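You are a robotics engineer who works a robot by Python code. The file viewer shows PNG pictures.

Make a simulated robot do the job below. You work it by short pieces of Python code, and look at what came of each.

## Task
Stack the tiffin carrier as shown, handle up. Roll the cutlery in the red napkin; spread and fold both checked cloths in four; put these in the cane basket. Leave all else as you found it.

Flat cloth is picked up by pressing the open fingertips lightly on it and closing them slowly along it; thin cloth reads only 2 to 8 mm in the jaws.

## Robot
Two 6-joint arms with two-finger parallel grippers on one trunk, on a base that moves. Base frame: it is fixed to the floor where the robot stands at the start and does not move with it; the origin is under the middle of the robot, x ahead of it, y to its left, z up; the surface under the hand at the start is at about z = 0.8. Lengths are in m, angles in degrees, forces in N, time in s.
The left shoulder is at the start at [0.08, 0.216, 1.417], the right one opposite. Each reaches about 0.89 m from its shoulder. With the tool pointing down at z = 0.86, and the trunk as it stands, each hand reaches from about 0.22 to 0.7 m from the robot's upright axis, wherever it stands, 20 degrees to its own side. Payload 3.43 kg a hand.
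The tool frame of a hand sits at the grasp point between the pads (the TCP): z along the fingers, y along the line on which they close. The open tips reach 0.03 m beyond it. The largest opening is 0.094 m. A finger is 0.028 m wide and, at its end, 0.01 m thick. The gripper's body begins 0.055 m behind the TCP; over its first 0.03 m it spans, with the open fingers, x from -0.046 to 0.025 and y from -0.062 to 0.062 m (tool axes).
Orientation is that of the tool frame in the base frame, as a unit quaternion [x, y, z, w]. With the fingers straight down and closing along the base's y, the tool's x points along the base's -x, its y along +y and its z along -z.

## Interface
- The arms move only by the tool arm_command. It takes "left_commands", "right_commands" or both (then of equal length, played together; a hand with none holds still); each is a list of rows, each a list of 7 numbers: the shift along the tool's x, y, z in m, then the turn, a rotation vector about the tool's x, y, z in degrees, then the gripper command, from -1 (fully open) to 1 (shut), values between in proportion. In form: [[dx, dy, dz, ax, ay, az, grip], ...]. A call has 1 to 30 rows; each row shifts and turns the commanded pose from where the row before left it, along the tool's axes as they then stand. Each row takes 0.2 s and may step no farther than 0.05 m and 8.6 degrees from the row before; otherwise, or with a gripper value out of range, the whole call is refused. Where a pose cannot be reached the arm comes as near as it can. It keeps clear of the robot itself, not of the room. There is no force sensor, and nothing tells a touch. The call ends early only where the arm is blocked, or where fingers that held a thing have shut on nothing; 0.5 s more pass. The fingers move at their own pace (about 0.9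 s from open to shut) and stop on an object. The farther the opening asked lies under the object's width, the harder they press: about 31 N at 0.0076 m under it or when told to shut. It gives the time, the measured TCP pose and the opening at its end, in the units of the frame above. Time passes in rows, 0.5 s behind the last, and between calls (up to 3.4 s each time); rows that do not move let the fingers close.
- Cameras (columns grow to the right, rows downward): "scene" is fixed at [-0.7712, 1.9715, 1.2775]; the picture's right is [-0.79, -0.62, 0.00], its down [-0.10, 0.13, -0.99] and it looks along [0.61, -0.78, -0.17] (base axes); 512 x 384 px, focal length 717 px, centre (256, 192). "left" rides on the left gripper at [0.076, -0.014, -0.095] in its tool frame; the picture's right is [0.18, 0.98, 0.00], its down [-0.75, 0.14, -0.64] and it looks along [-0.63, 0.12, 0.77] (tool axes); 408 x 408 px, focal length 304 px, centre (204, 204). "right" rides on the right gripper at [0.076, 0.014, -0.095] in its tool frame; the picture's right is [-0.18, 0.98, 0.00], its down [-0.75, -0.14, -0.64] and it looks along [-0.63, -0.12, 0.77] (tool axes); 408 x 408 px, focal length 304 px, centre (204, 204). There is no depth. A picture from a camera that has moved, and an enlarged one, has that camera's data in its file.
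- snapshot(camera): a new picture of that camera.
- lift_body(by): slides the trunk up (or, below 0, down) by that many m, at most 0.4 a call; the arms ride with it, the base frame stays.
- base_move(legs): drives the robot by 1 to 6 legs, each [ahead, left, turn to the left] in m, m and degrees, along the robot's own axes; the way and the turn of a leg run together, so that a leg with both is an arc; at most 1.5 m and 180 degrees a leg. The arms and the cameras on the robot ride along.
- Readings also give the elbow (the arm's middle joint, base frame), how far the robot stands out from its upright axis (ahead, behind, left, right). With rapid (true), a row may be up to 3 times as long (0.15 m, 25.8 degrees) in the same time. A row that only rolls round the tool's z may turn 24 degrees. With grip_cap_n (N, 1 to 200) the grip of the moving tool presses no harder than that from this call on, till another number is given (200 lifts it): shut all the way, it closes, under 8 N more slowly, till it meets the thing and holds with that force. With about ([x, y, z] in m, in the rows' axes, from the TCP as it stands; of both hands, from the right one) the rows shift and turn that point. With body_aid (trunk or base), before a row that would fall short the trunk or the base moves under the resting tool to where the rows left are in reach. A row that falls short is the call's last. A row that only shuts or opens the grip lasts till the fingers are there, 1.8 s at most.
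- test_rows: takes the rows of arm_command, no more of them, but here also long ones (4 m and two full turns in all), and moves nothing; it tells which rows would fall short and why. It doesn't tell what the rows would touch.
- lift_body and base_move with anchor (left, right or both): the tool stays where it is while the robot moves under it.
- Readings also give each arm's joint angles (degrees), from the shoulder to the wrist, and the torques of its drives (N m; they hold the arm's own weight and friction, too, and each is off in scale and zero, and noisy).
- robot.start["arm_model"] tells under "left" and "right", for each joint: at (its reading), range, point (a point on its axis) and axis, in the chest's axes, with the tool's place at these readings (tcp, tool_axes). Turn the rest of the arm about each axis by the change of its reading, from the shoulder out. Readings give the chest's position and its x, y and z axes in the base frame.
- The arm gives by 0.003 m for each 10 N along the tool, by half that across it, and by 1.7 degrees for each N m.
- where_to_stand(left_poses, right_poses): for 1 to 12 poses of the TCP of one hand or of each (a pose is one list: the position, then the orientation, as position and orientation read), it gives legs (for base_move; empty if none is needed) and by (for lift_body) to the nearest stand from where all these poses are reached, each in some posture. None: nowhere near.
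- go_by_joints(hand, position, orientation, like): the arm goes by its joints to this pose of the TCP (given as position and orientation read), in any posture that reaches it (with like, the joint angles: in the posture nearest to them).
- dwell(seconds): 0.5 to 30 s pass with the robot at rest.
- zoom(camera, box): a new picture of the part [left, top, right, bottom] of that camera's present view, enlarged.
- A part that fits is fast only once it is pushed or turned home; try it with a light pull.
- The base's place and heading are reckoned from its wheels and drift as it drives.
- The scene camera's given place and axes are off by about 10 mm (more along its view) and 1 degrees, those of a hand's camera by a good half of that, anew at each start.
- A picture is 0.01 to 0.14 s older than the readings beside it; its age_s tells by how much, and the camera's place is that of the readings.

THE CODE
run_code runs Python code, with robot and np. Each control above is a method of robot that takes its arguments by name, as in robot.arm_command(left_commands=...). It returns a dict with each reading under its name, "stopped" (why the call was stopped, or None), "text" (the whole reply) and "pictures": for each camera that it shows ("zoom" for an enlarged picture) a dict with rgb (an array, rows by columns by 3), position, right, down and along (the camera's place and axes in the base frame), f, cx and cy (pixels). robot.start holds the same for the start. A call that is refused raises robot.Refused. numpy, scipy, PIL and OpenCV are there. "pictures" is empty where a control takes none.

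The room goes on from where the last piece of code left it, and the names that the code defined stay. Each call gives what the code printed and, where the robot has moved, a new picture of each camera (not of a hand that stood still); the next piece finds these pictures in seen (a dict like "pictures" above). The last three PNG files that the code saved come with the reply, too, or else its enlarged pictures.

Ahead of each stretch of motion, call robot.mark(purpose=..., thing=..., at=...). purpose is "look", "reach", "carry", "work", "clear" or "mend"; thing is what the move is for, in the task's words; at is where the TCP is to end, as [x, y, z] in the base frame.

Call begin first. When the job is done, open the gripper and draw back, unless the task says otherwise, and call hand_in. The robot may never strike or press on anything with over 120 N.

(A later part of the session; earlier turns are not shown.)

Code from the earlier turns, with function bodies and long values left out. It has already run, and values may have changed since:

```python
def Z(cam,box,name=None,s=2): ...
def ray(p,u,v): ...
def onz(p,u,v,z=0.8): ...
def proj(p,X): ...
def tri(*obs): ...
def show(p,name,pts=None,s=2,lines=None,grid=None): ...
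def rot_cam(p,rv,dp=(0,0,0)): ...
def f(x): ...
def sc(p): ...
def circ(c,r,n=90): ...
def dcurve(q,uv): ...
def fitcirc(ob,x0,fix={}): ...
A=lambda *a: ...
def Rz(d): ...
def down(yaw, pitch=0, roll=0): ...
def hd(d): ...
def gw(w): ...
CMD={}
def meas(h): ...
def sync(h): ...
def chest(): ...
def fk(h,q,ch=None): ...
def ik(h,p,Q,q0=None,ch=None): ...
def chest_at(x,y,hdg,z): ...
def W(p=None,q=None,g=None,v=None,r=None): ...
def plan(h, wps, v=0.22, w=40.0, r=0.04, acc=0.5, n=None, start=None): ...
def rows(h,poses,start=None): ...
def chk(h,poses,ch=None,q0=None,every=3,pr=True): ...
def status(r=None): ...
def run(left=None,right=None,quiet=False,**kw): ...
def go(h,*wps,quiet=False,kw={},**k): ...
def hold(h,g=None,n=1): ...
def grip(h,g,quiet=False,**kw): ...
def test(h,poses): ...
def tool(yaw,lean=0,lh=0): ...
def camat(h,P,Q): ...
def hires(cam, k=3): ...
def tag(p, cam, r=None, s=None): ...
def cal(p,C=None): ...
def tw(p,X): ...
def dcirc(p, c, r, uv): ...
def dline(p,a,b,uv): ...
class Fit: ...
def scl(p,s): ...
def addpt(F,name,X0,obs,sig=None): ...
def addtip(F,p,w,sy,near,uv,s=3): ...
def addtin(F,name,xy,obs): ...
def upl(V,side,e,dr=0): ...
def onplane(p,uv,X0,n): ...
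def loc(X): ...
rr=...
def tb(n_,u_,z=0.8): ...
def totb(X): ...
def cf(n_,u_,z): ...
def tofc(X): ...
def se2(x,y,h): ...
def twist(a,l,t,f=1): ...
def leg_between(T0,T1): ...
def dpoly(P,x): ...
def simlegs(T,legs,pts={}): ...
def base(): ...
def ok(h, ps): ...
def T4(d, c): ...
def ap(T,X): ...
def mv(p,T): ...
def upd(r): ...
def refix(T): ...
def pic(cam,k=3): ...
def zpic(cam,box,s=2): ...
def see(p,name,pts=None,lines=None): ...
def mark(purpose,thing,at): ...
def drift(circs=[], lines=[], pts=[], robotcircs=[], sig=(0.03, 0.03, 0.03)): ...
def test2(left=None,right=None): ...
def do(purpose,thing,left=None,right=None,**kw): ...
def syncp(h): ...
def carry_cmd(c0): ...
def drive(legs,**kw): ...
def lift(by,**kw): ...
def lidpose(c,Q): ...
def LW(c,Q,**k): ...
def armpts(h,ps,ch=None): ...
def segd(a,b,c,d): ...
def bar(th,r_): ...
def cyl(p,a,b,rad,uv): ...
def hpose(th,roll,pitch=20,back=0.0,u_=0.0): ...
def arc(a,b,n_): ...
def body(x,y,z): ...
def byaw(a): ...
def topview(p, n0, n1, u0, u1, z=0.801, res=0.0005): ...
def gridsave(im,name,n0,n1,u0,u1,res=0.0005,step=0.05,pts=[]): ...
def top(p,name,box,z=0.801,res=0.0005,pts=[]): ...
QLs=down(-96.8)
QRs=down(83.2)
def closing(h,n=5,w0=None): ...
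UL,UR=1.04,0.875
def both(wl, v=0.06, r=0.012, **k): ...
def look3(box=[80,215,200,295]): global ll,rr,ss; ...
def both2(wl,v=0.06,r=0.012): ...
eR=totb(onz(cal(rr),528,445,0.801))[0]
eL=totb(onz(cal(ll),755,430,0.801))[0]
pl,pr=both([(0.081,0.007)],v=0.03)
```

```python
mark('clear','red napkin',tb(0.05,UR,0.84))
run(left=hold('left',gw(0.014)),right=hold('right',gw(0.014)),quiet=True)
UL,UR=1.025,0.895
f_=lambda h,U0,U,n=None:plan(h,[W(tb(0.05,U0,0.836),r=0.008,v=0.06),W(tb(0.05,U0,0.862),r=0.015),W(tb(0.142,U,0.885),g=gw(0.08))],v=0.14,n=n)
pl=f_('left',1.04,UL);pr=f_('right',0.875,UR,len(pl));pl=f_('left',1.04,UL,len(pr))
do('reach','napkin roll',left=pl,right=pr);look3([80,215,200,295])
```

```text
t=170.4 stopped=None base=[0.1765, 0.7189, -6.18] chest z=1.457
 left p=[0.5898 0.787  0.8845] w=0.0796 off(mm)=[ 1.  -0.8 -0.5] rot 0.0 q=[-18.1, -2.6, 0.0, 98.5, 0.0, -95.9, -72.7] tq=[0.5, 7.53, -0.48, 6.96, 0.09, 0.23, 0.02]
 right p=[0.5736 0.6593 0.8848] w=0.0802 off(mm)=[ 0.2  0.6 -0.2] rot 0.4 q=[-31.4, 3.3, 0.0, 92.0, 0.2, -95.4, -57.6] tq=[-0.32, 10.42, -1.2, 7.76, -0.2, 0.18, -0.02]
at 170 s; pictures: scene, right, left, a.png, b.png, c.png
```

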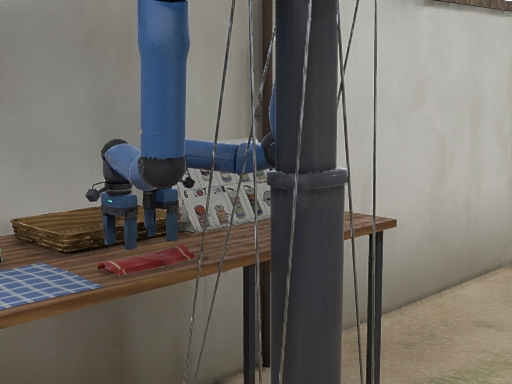

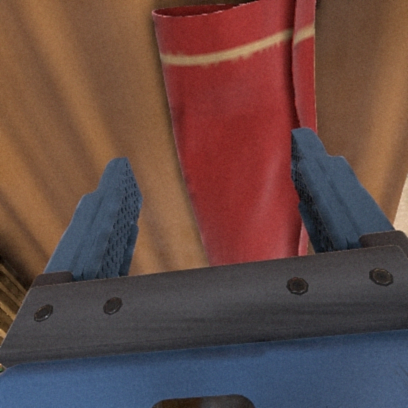

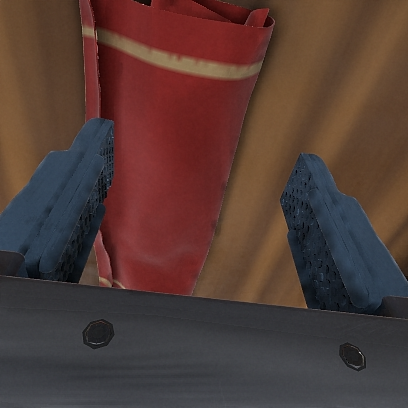

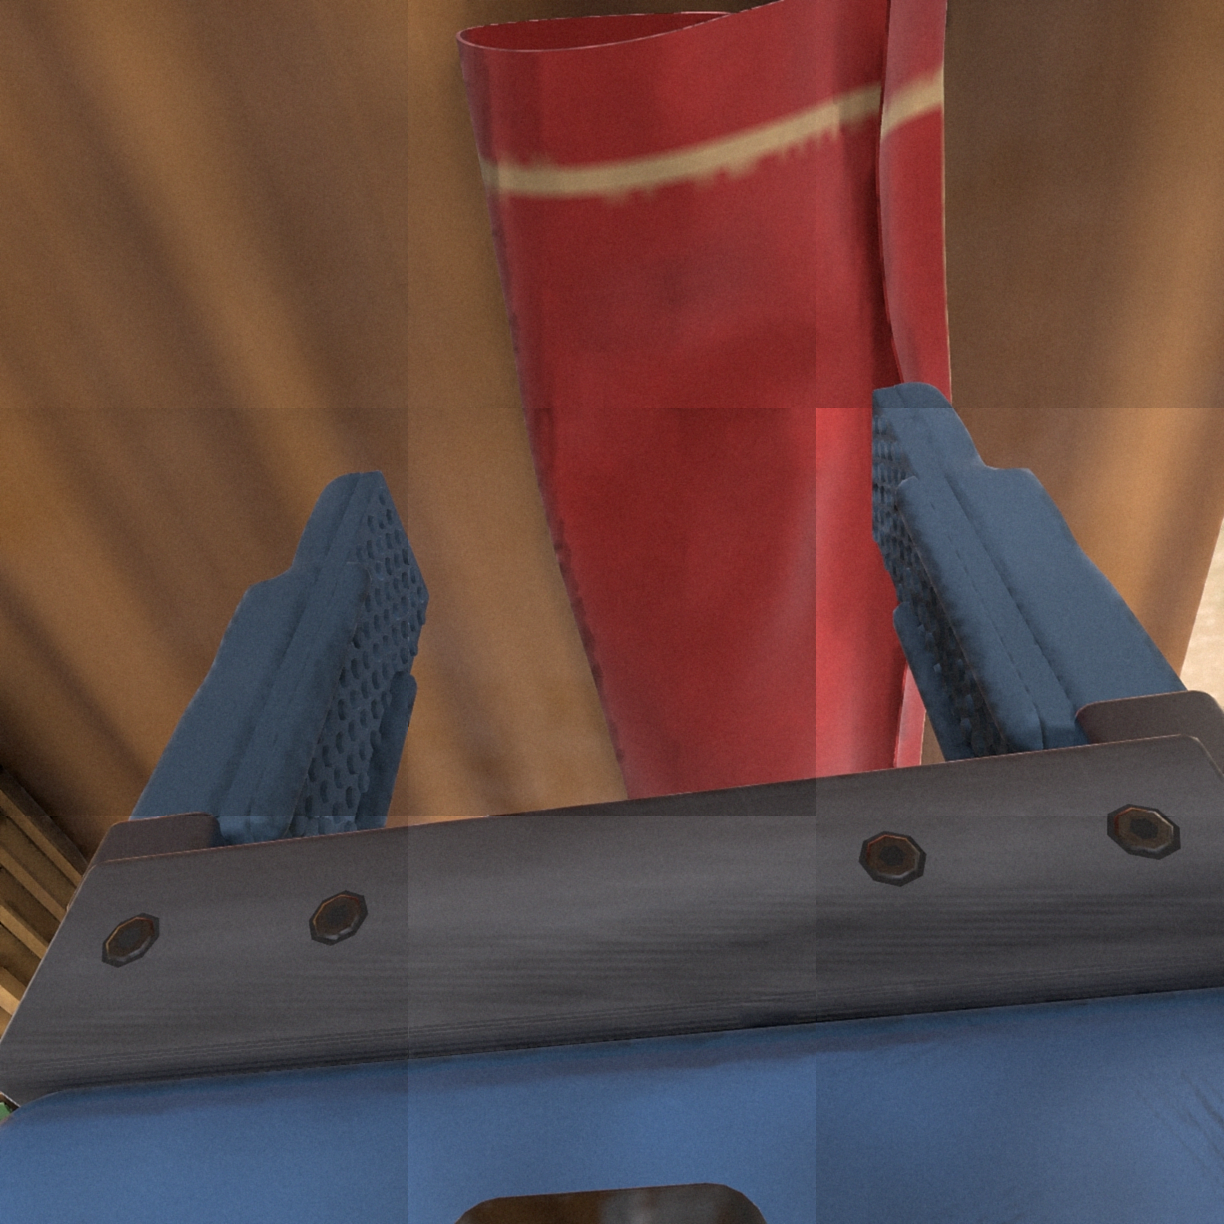

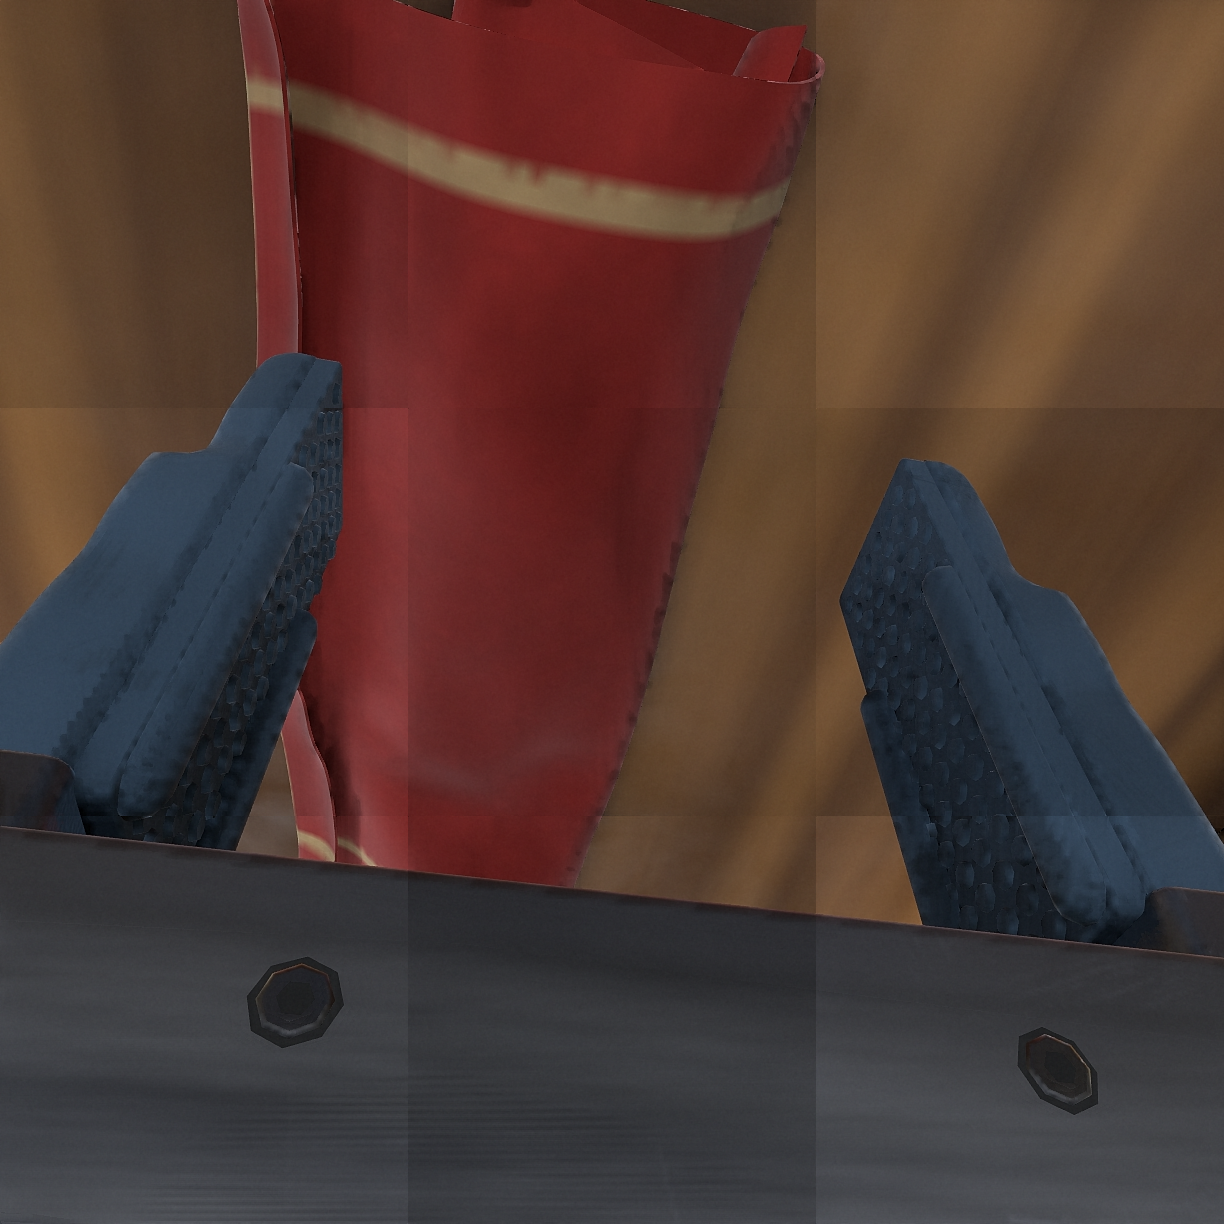

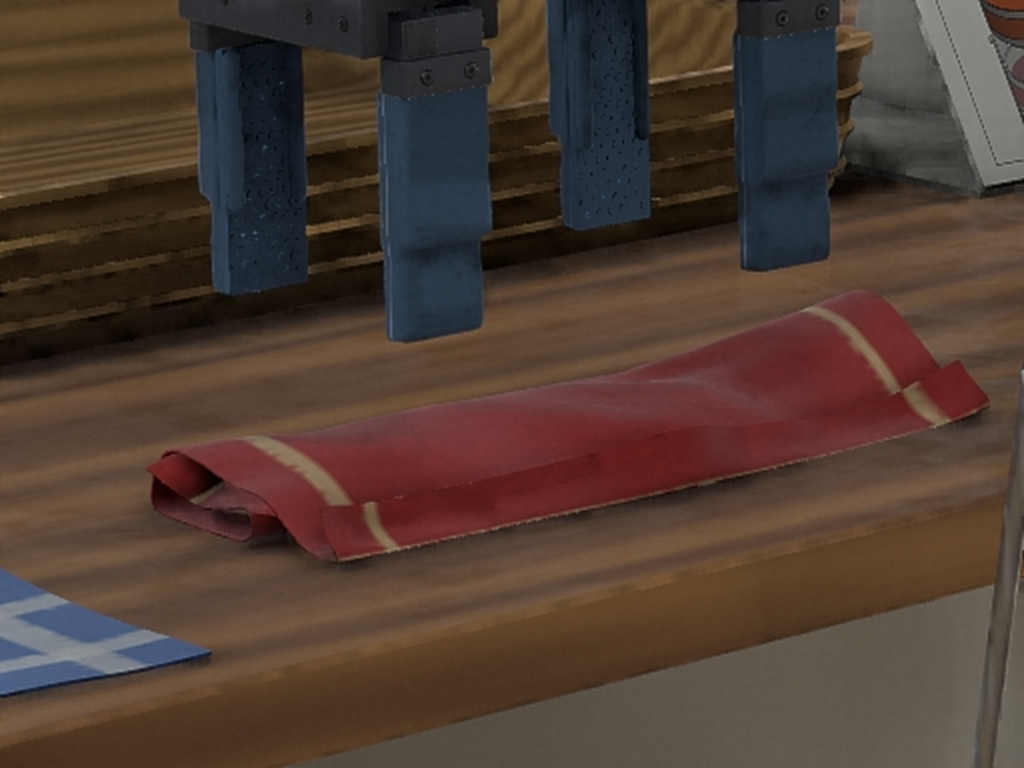

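```python
print('far side',totb(onz(cal(rr),522,370,0.812)),totb(onz(cal(ll),697,490,0.812)),'near',totb(onz(cal(ll),453,15,0.806)),'tail',totb(onz(cal(rr),946,200,0.802)),totb(onz(cal(ll),255,250,0.802)))
syncp('left');syncp('right')
pl,pr=both2([(0.143,0.02,0.072),(0.143,0.005,0.072)],v=0.08)
do('reach','napkin roll',left=pl,right=pr,quiet=True)
run(left=hold('left',1.0),right=hold('right',1.0),grip_cap_n=7)
see(zpic('scene',[80,215,200,295]),'d.png')
pl,pr=both([(0.143,0.048)],v=0.06)
do('work','napkin roll',left=pl,right=pr);look3([80,205,200,295])
```

```text
far side [0.1633 0.8874 0.812 ] [0.1644 1.0021 0.812 ] near [0.1085 1.0745 0.806 ] tail [0.0758 0.8724 0.802 ] [0.0751 1.0312 0.802 ]
t=175.0 stopped=None base=[0.1765, 0.7189, -6.18] chest z=1.457
 left p=[0.5895 0.7877 0.835 ] w=0.0415 off(mm)=[-0.3 -0.   0. ] rot 0.1 q=[-18.0, -1.9, 0.0, 88.8, 0.0, -87.0, -72.9] tq=[0.32, 8.16, -0.26, 7.12, 0.04, 0.34, 0.08]
 right p=[0.5748 0.6584 0.8366] w=0.0292 off(mm)=[ 0.4 -0.2  1.6] rot 0.4 q=[-31.3, 4.1, 0.0, 82.4, 0.0, -86.3, -57.6] tq=[-0.2, 7.73, -1.4, 6.7, -0.06, -0.16, -0.01]
STOPPED stopped in row 4 (right hand): the held thing left the tool; the commanded pose is now the measured one
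t: 176.3
left_position: [0.6207, 0.7926, 0.878]
left_orientation: [0.758, 0.652, 0.0, 0.0]
left_gripper_width: 0.0415
left_joint angles: [-18.0, -2.6, 0.0, 97.3, 0.0, -94.7, -72.8]
left_joint torques: [0.06, 7.74, -0.42, 7.19, 0.07, 0.07, 0.06]
left_elbow: [0.333, 0.932, 1.094]
right_position: [0.6011, 0.6643, 0.8784]
right_orientation: [-0.649, 0.76, 0.0, -0.002]
right_gripper_width: 0.0187
right_joint angles: [-31.4, 3.5, 0.0, 90.6, -0.1, -94.4, -57.4]
right_joint torques: [-0.25, 10.53, -0.41, 7.65, 0.05, 0.08, -0.01]
right_elbow: [0.3091, 0.537, 1.098]
left joints allow a turn about the tool's z of: [100.0, -240.0]
right joints allow a turn about the tool's z of: [230.0, -110.0]
trunk travel left (down, up): [-0.789, 0.051]
robot x, y, heading: [0.2053, 0.737, -8.0]
stands out: [0.46, 0.39, 0.38, 0.35]
chest position: [0.2056, 0.7382, 1.4573]
chest axes: [[0.9906, -0.1369, -0.0002], [0.1369, 0.9906, -0.0001], [0.0002, 0.0, 1.0]]
stopped in row 4 (right hand): the held thing left the tool; the commanded pose is now the measured one
t=176.3 stopped=stopped in row 4 (right hand): the held thing left the tool; the commanded pose is now the measured one base=[0.1765, 0.7189, -6.18] chest z=1.457
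 left p=[0.5899 0.7877 0.878 ] w=0.0415 off(mm)=[ 0.1 -0.   0. ] rot 0.0 q=[-18.0, -2.6, 0.0, 97.3, 0.0, -94.7, -72.8] tq=[0.06, 7.74, -0.42, 7.19, 0.07, 0.07, 0.06]
 right p=[0.5744 0.6588 0.8784] w=0.0187 off(mm)=[-0.   0.2  0.4] rot 0.4 q=[-31.4, 3.5, 0.0, 90.6, -0.1, -94.4, -57.4] tq=[-0.25, 10.53, -0.41, 7.65, 0.05, 0.08, -0.01]
Traceback (most recent call last):
  File "code59", line 8, in <module>
    do('work','napkin roll',left=pl,right=pr);look3([80,205,200,295])
    ~~^^^^^^^^^^^^^^^^^^^^^^^^^^^^^^^^^^^^^^^
RuntimeError: stopped
at 176 s; pictures: scene, right, left, d.png
```

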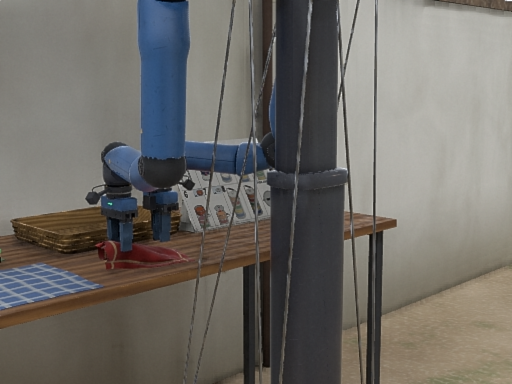

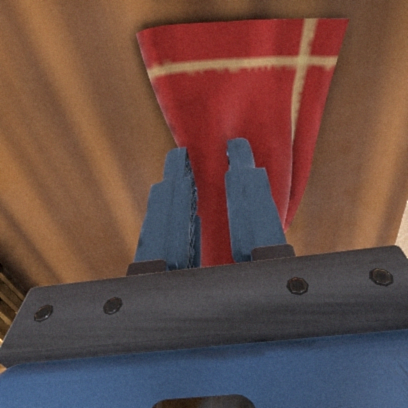

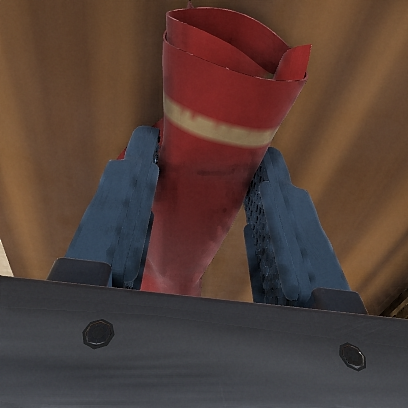

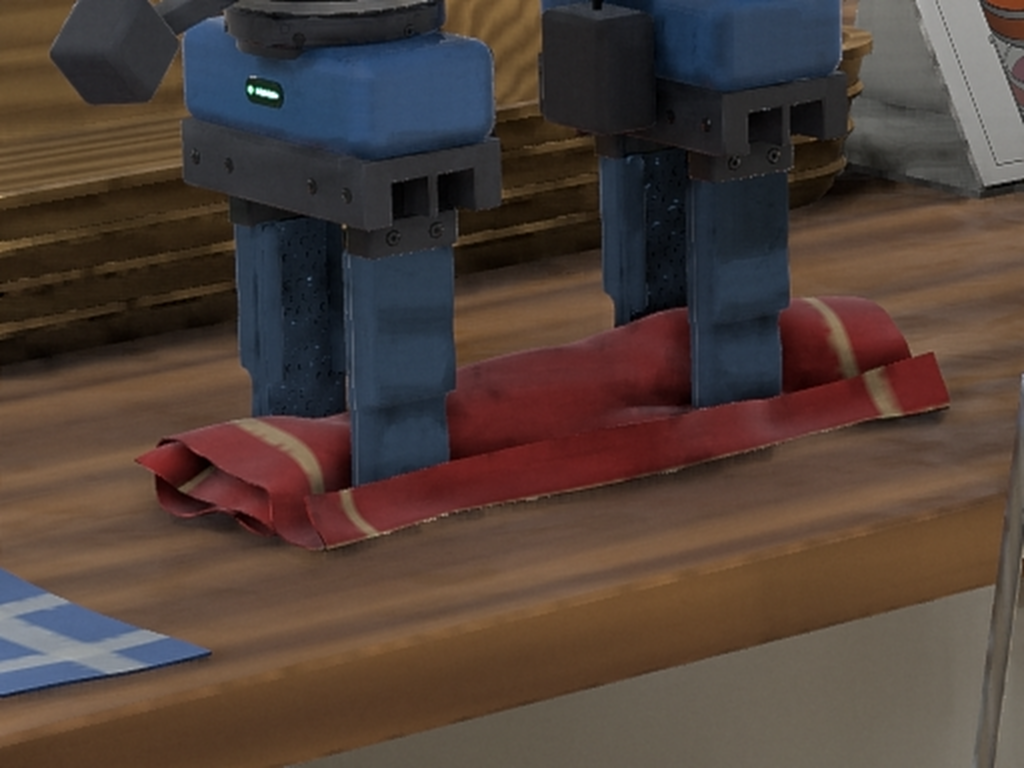

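```python
look3([80,205,200,295])
```

```text
at 177 s; pictures: a.png, b.png, c.png
```

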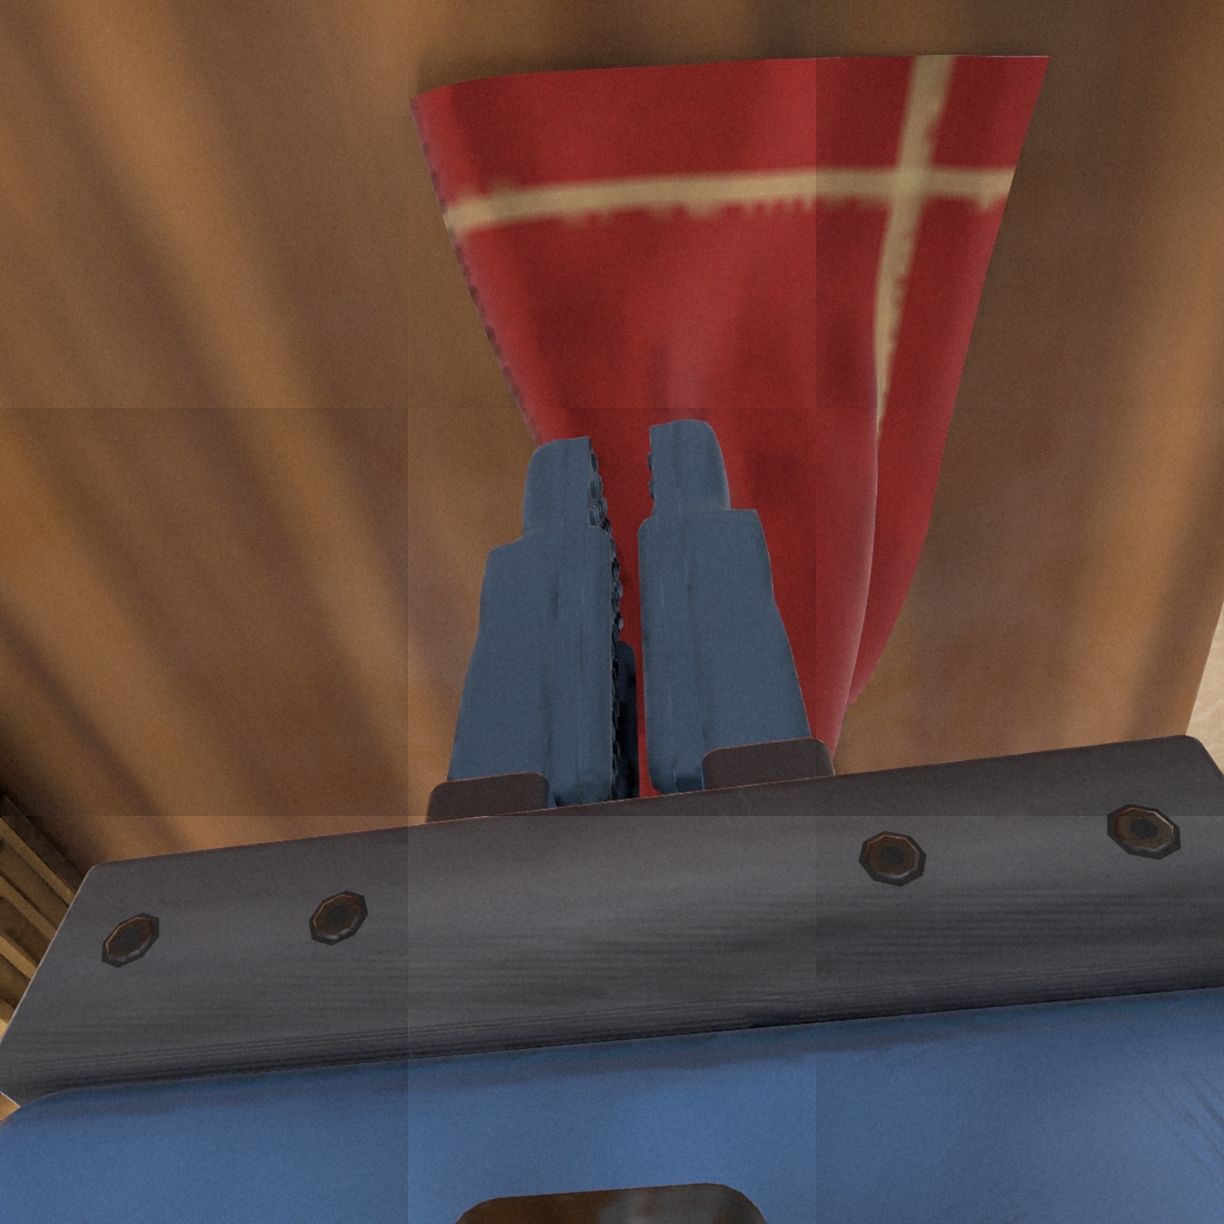

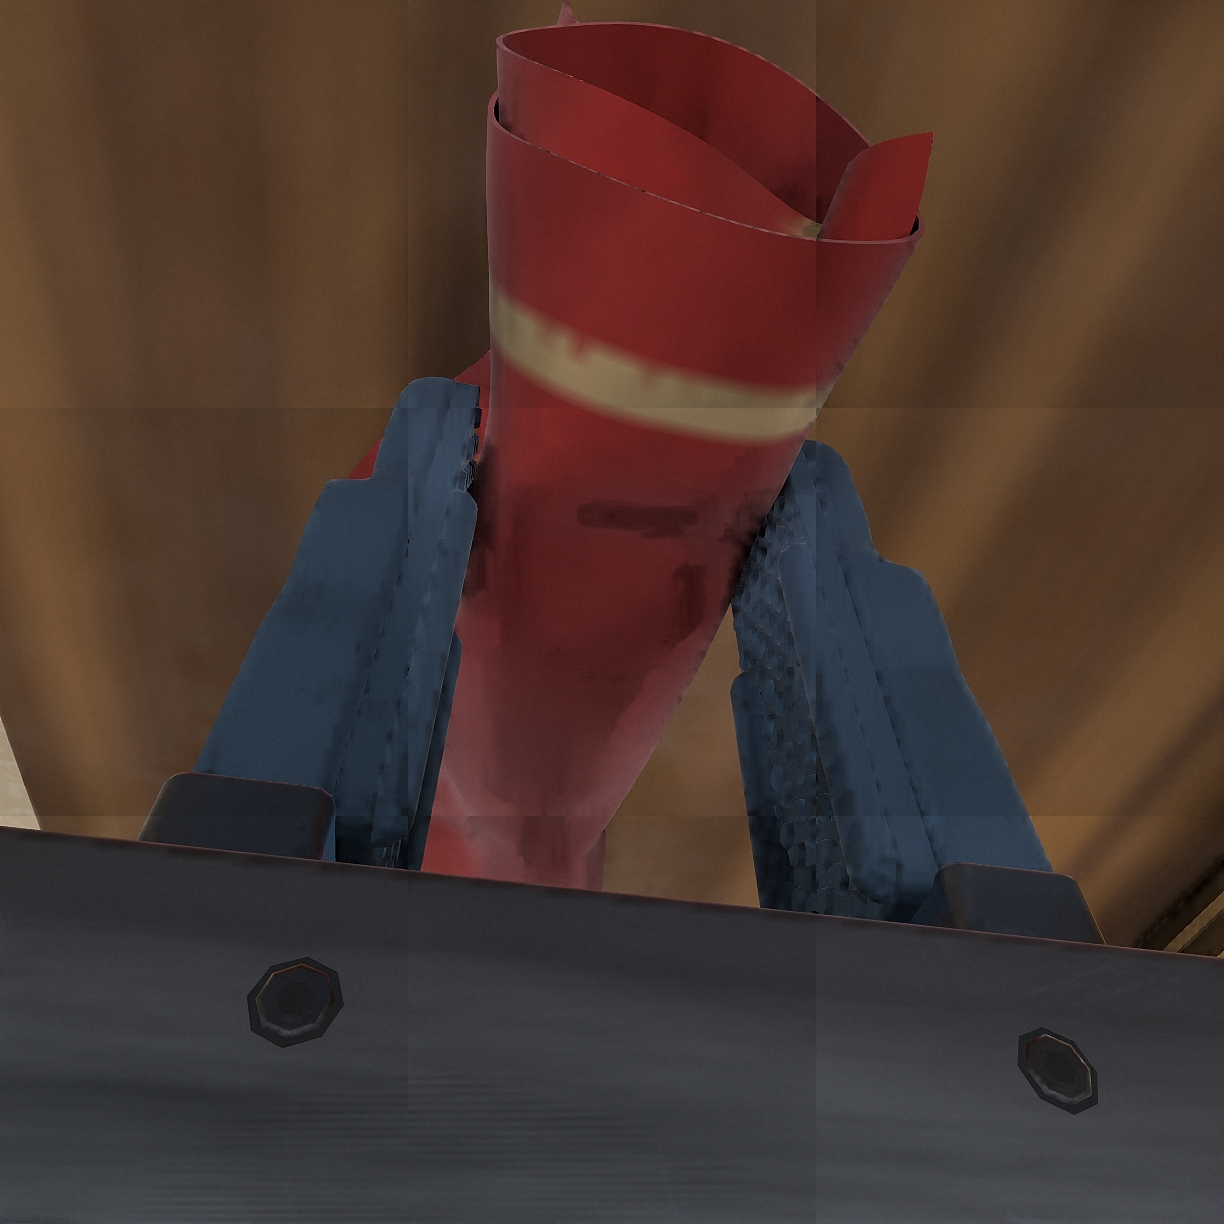

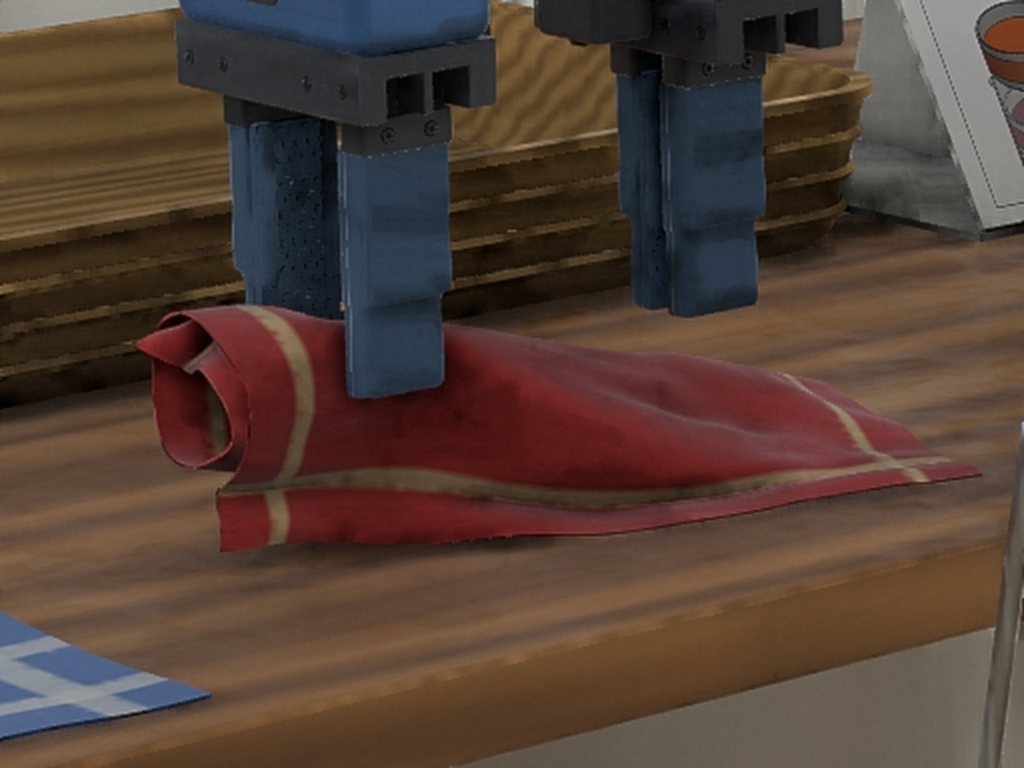

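```python
print('far side',[totb(onz(cal(rr),*uv,0.812)).round(3) for uv in [(412,100),(480,310),(535,440)]],'tail',[totb(onz(cal(rr),*uv,0.802)).round(3) for uv in [(1049,57),(945,450)]])
CMD['left'][1]=QLs;CMD['right'][1]=QRs
UR=0.908
pr=plan('right',[W(tb(0.141,UR,0.868),g=gw(0.06),r=0.006,v=0.03),W(tb(0.141,UR,0.8315),v=0.07)],v=0.07)
do('mend','napkin roll',right=pr)
run(right=hold('right',1.0),grip_cap_n=14);look3([80,205,200,295])
```

```text
far side [array([0.17 , 0.835, 0.812]), array([0.168, 0.871, 0.812]), array([0.164, 0.899, 0.812])] tail [array([0.062, 0.849, 0.802]), array([0.077, 0.924, 0.802])]
t=178.7 stopped=None base=[0.1765, 0.7189, -6.18] chest z=1.457
 left p=[0.5899 0.7876 0.8778] w=0.0415 off(mm)=[ 0.  -0.1 -0.2] rot 0.0 q=[-18.0, -2.5, 0.0, 97.3, 0.0, -94.7, -72.8] tq=[0.32, 7.52, -0.21, 7.56, 0.07, 0.09, 0.06]
 right p=[0.5738 0.6713 0.8314] w=0.0595 off(mm)=[-0.2 -0.5 -0.1] rot 0.6 q=[-33.2, 5.3, 0.0, 79.9, -0.1, -85.6, -55.7] tq=[0.22, 9.97, -0.46, 7.39, -0.13, 0.12, 0.02]
t=181.1 stopped=None base=[0.1765, 0.7189, -6.18] chest z=1.457
 left p=[0.5899 0.7876 0.8778] w=0.0415 off(mm)=[ 0.  -0.1 -0.2] rot 0.1 q=[-18.0, -2.5, 0.0, 97.3, 0.0, -94.7, -72.7] tq=[-0.1, 7.35, -0.44, 7.02, 0.1, 0.01, 0.01]
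 right p=[0.574  0.6718 0.8316] w=0.0367 off(mm)=[0.  0.  0.1] rot 0.7 q=[-33.2, 5.5, 0.0, 79.7, 0.0, -85.7, -55.7] tq=[-0.35, 11.16, -0.69, 7.02, -0.25, 0.04, -0.02]
at 182 s; pictures: scene, right, a.png, b.png, c.png
```

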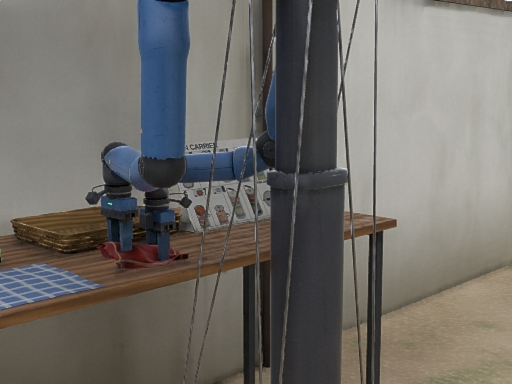

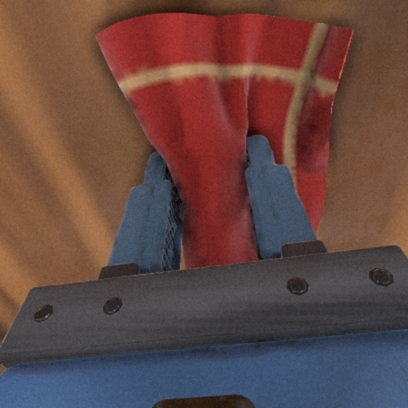

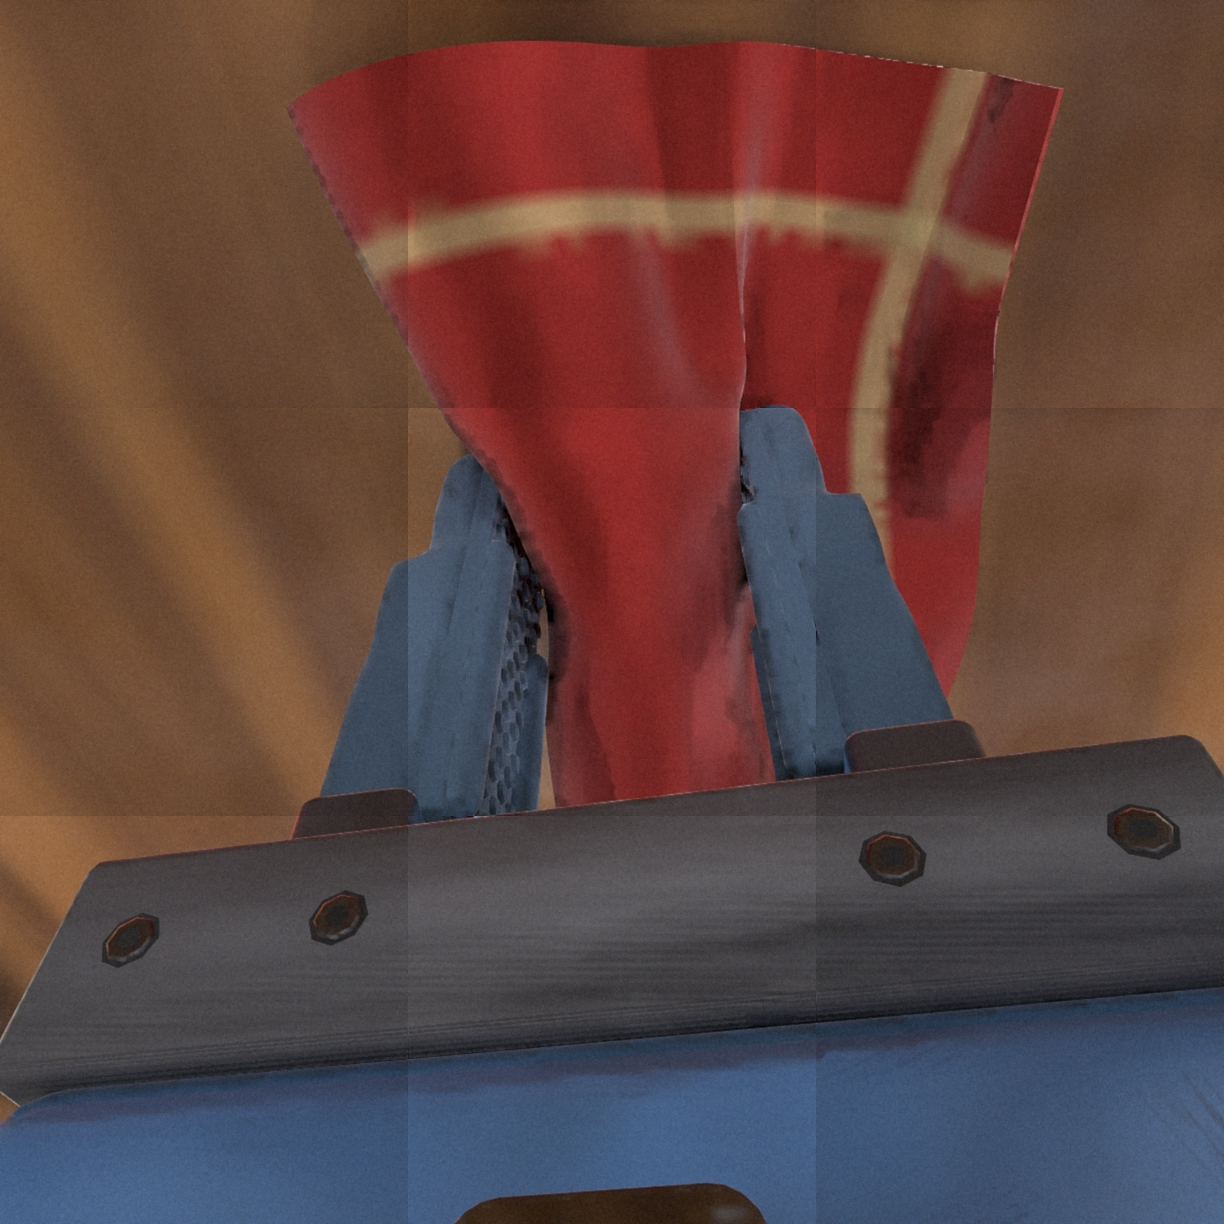

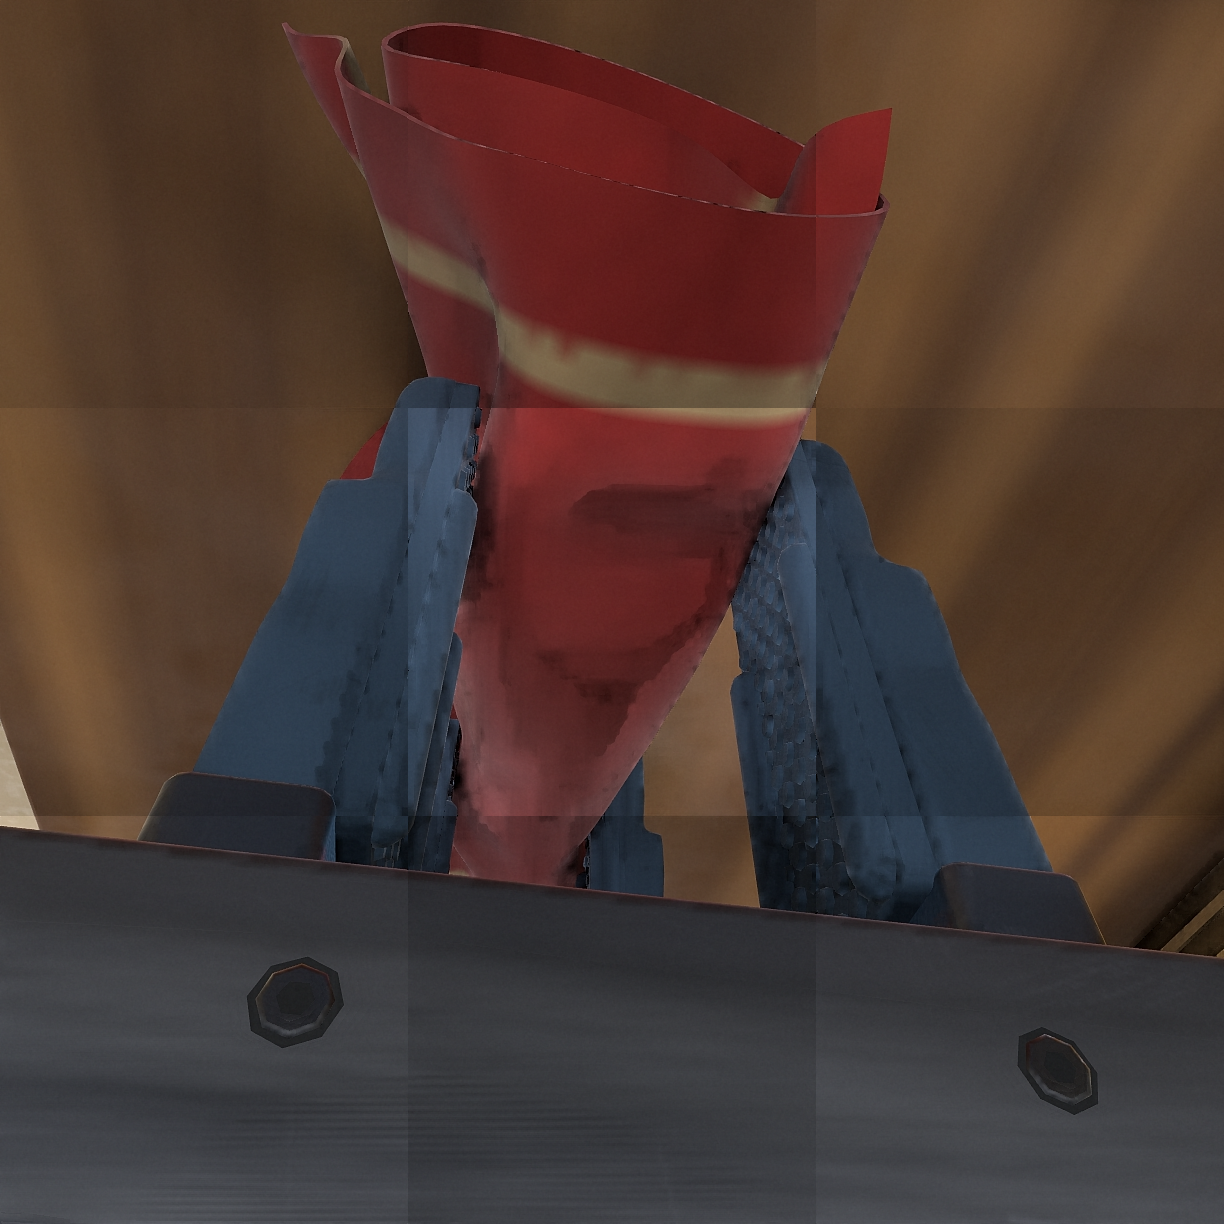

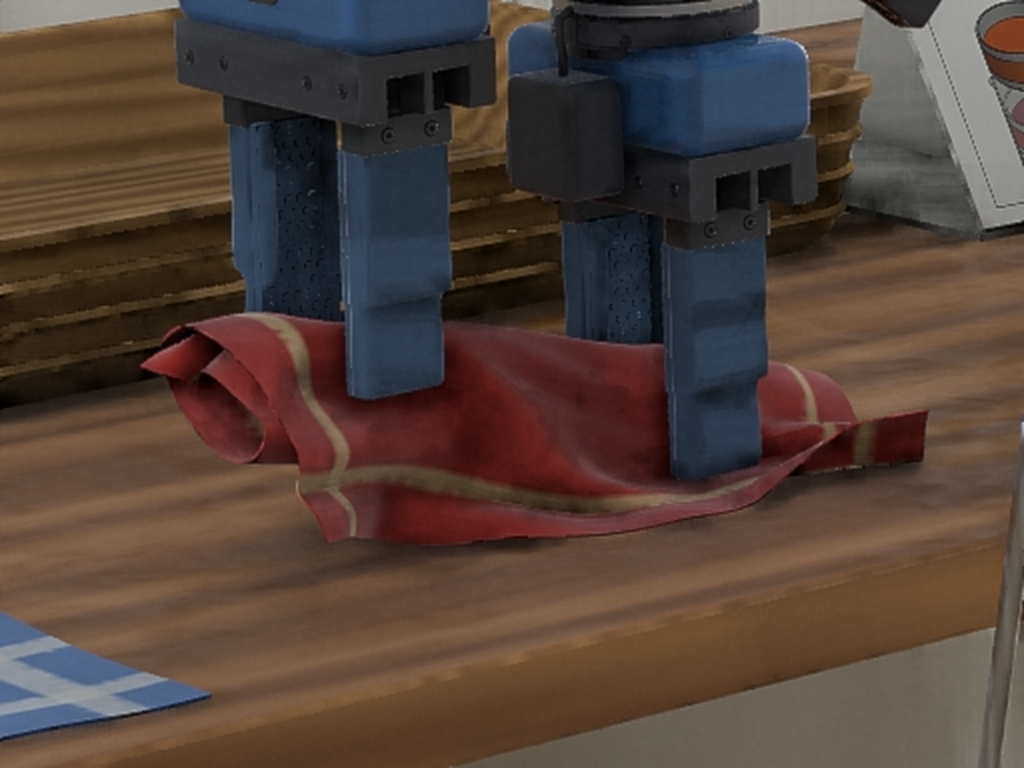

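```python
UR=0.900
pr=plan('right',[W(tb(0.143,0.902,0.872)),W(tb(0.143,UR,0.888))],v=0.05);pl=plan('left',[W(tb(0.143,UL,0.890))],v=0.05,n=len(pr))
do('work','napkin roll',left=pl,right=pr);look3([80,205,200,295])
```

```text
STOPPED stopped in row 6 (right hand): the held thing left the tool; the commanded pose is now the measured one
t: 183.9
left_position: [0.621, 0.7928, 0.8891]
left_orientation: [0.758, 0.652, 0.0, 0.0]
left_gripper_width: 0.0415
left_joint angles: [-17.9, -2.5, 0.0, 99.3, 0.0, -96.7, -72.9]
left_joint torques: [-0.03, 7.8, -0.12, 7.41, 0.08, 0.13, 0.05]
left_elbow: [0.333, 0.932, 1.094]
right_position: [0.6024, 0.6695, 0.8831]
right_orientation: [-0.649, 0.761, 0.001, -0.002]
right_gripper_width: 0.0109
right_joint angles: [-32.0, 4.0, 0.0, 90.8, 0.1, -95.2, -56.8]
right_joint torques: [-0.02, 10.54, -0.74, 7.19, -0.01, 0.07, -0.01]
right_elbow: [0.312, 0.539, 1.098]
left joints allow a turn about the tool's z of: [100.0, -240.0]
right joints allow a turn about the tool's z of: [220.0, -110.0]
trunk travel left (down, up): [-0.789, 0.051]
robot x, y, heading: [0.2053, 0.737, -8.0]
stands out: [0.46, 0.39, 0.38, 0.35]
chest position: [0.2056, 0.7381, 1.4573]
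chest axes: [[0.9906, -0.1369, -0.0002], [0.1369, 0.9906, 0.0], [0.0002, 0.0, 1.0]]
stopped in row 6 (right hand): the held thing left the tool; the commanded pose is now the measured one
t=183.9 stopped=stopped in row 6 (right hand): the held thing left the tool; the commanded pose is now the measured one base=[0.1765, 0.7189, -6.18] chest z=1.457
 left p=[0.5902 0.7879 0.8891] w=0.0415 off(mm)=[ 0.4  0.2 -0.9] rot 0.0 q=[-17.9, -2.5, 0.0, 99.3, 0.0, -96.7, -72.9] tq=[-0.03, 7.8, -0.12, 7.41, 0.08, 0.13, 0.05]
 right p=[0.5755 0.6641 0.8831] w=0.0109 off(mm)=[ 0.5  0.5 -4.9] rot 0.5 q=[-32.0, 4.0, 0.0, 90.8, 0.1, -95.2, -56.8] tq=[-0.02, 10.54, -0.74, 7.19, -0.01, 0.07, -0.01]
Traceback (most recent call last):
  File "code62", line 3, in <module>
    do('work','napkin roll',left=pl,right=pr);look3([80,205,200,295])
    ~~^^^^^^^^^^^^^^^^^^^^^^^^^^^^^^^^^^^^^^^
RuntimeError: stopped
at 184 s; pictures: scene, right, left
```

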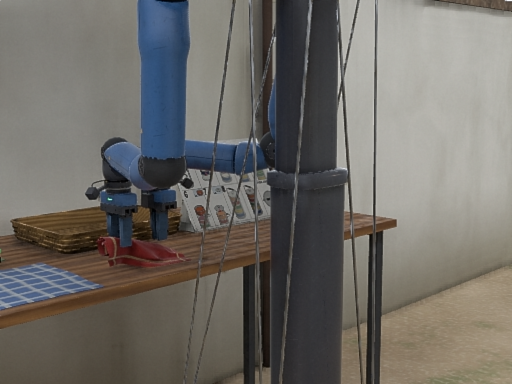

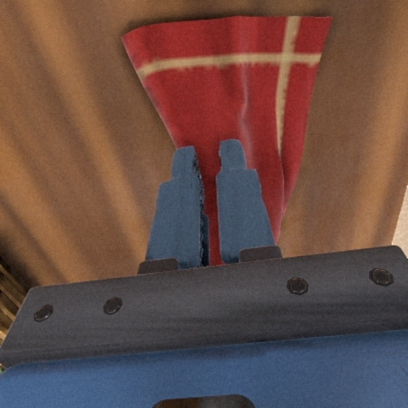

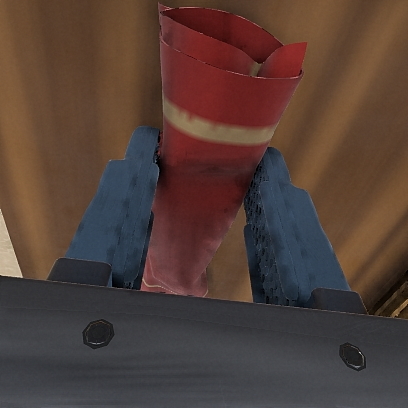

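```python
look3([80,205,200,295])
```

```text
at 184 s; pictures: a.png, b.png, c.png
```

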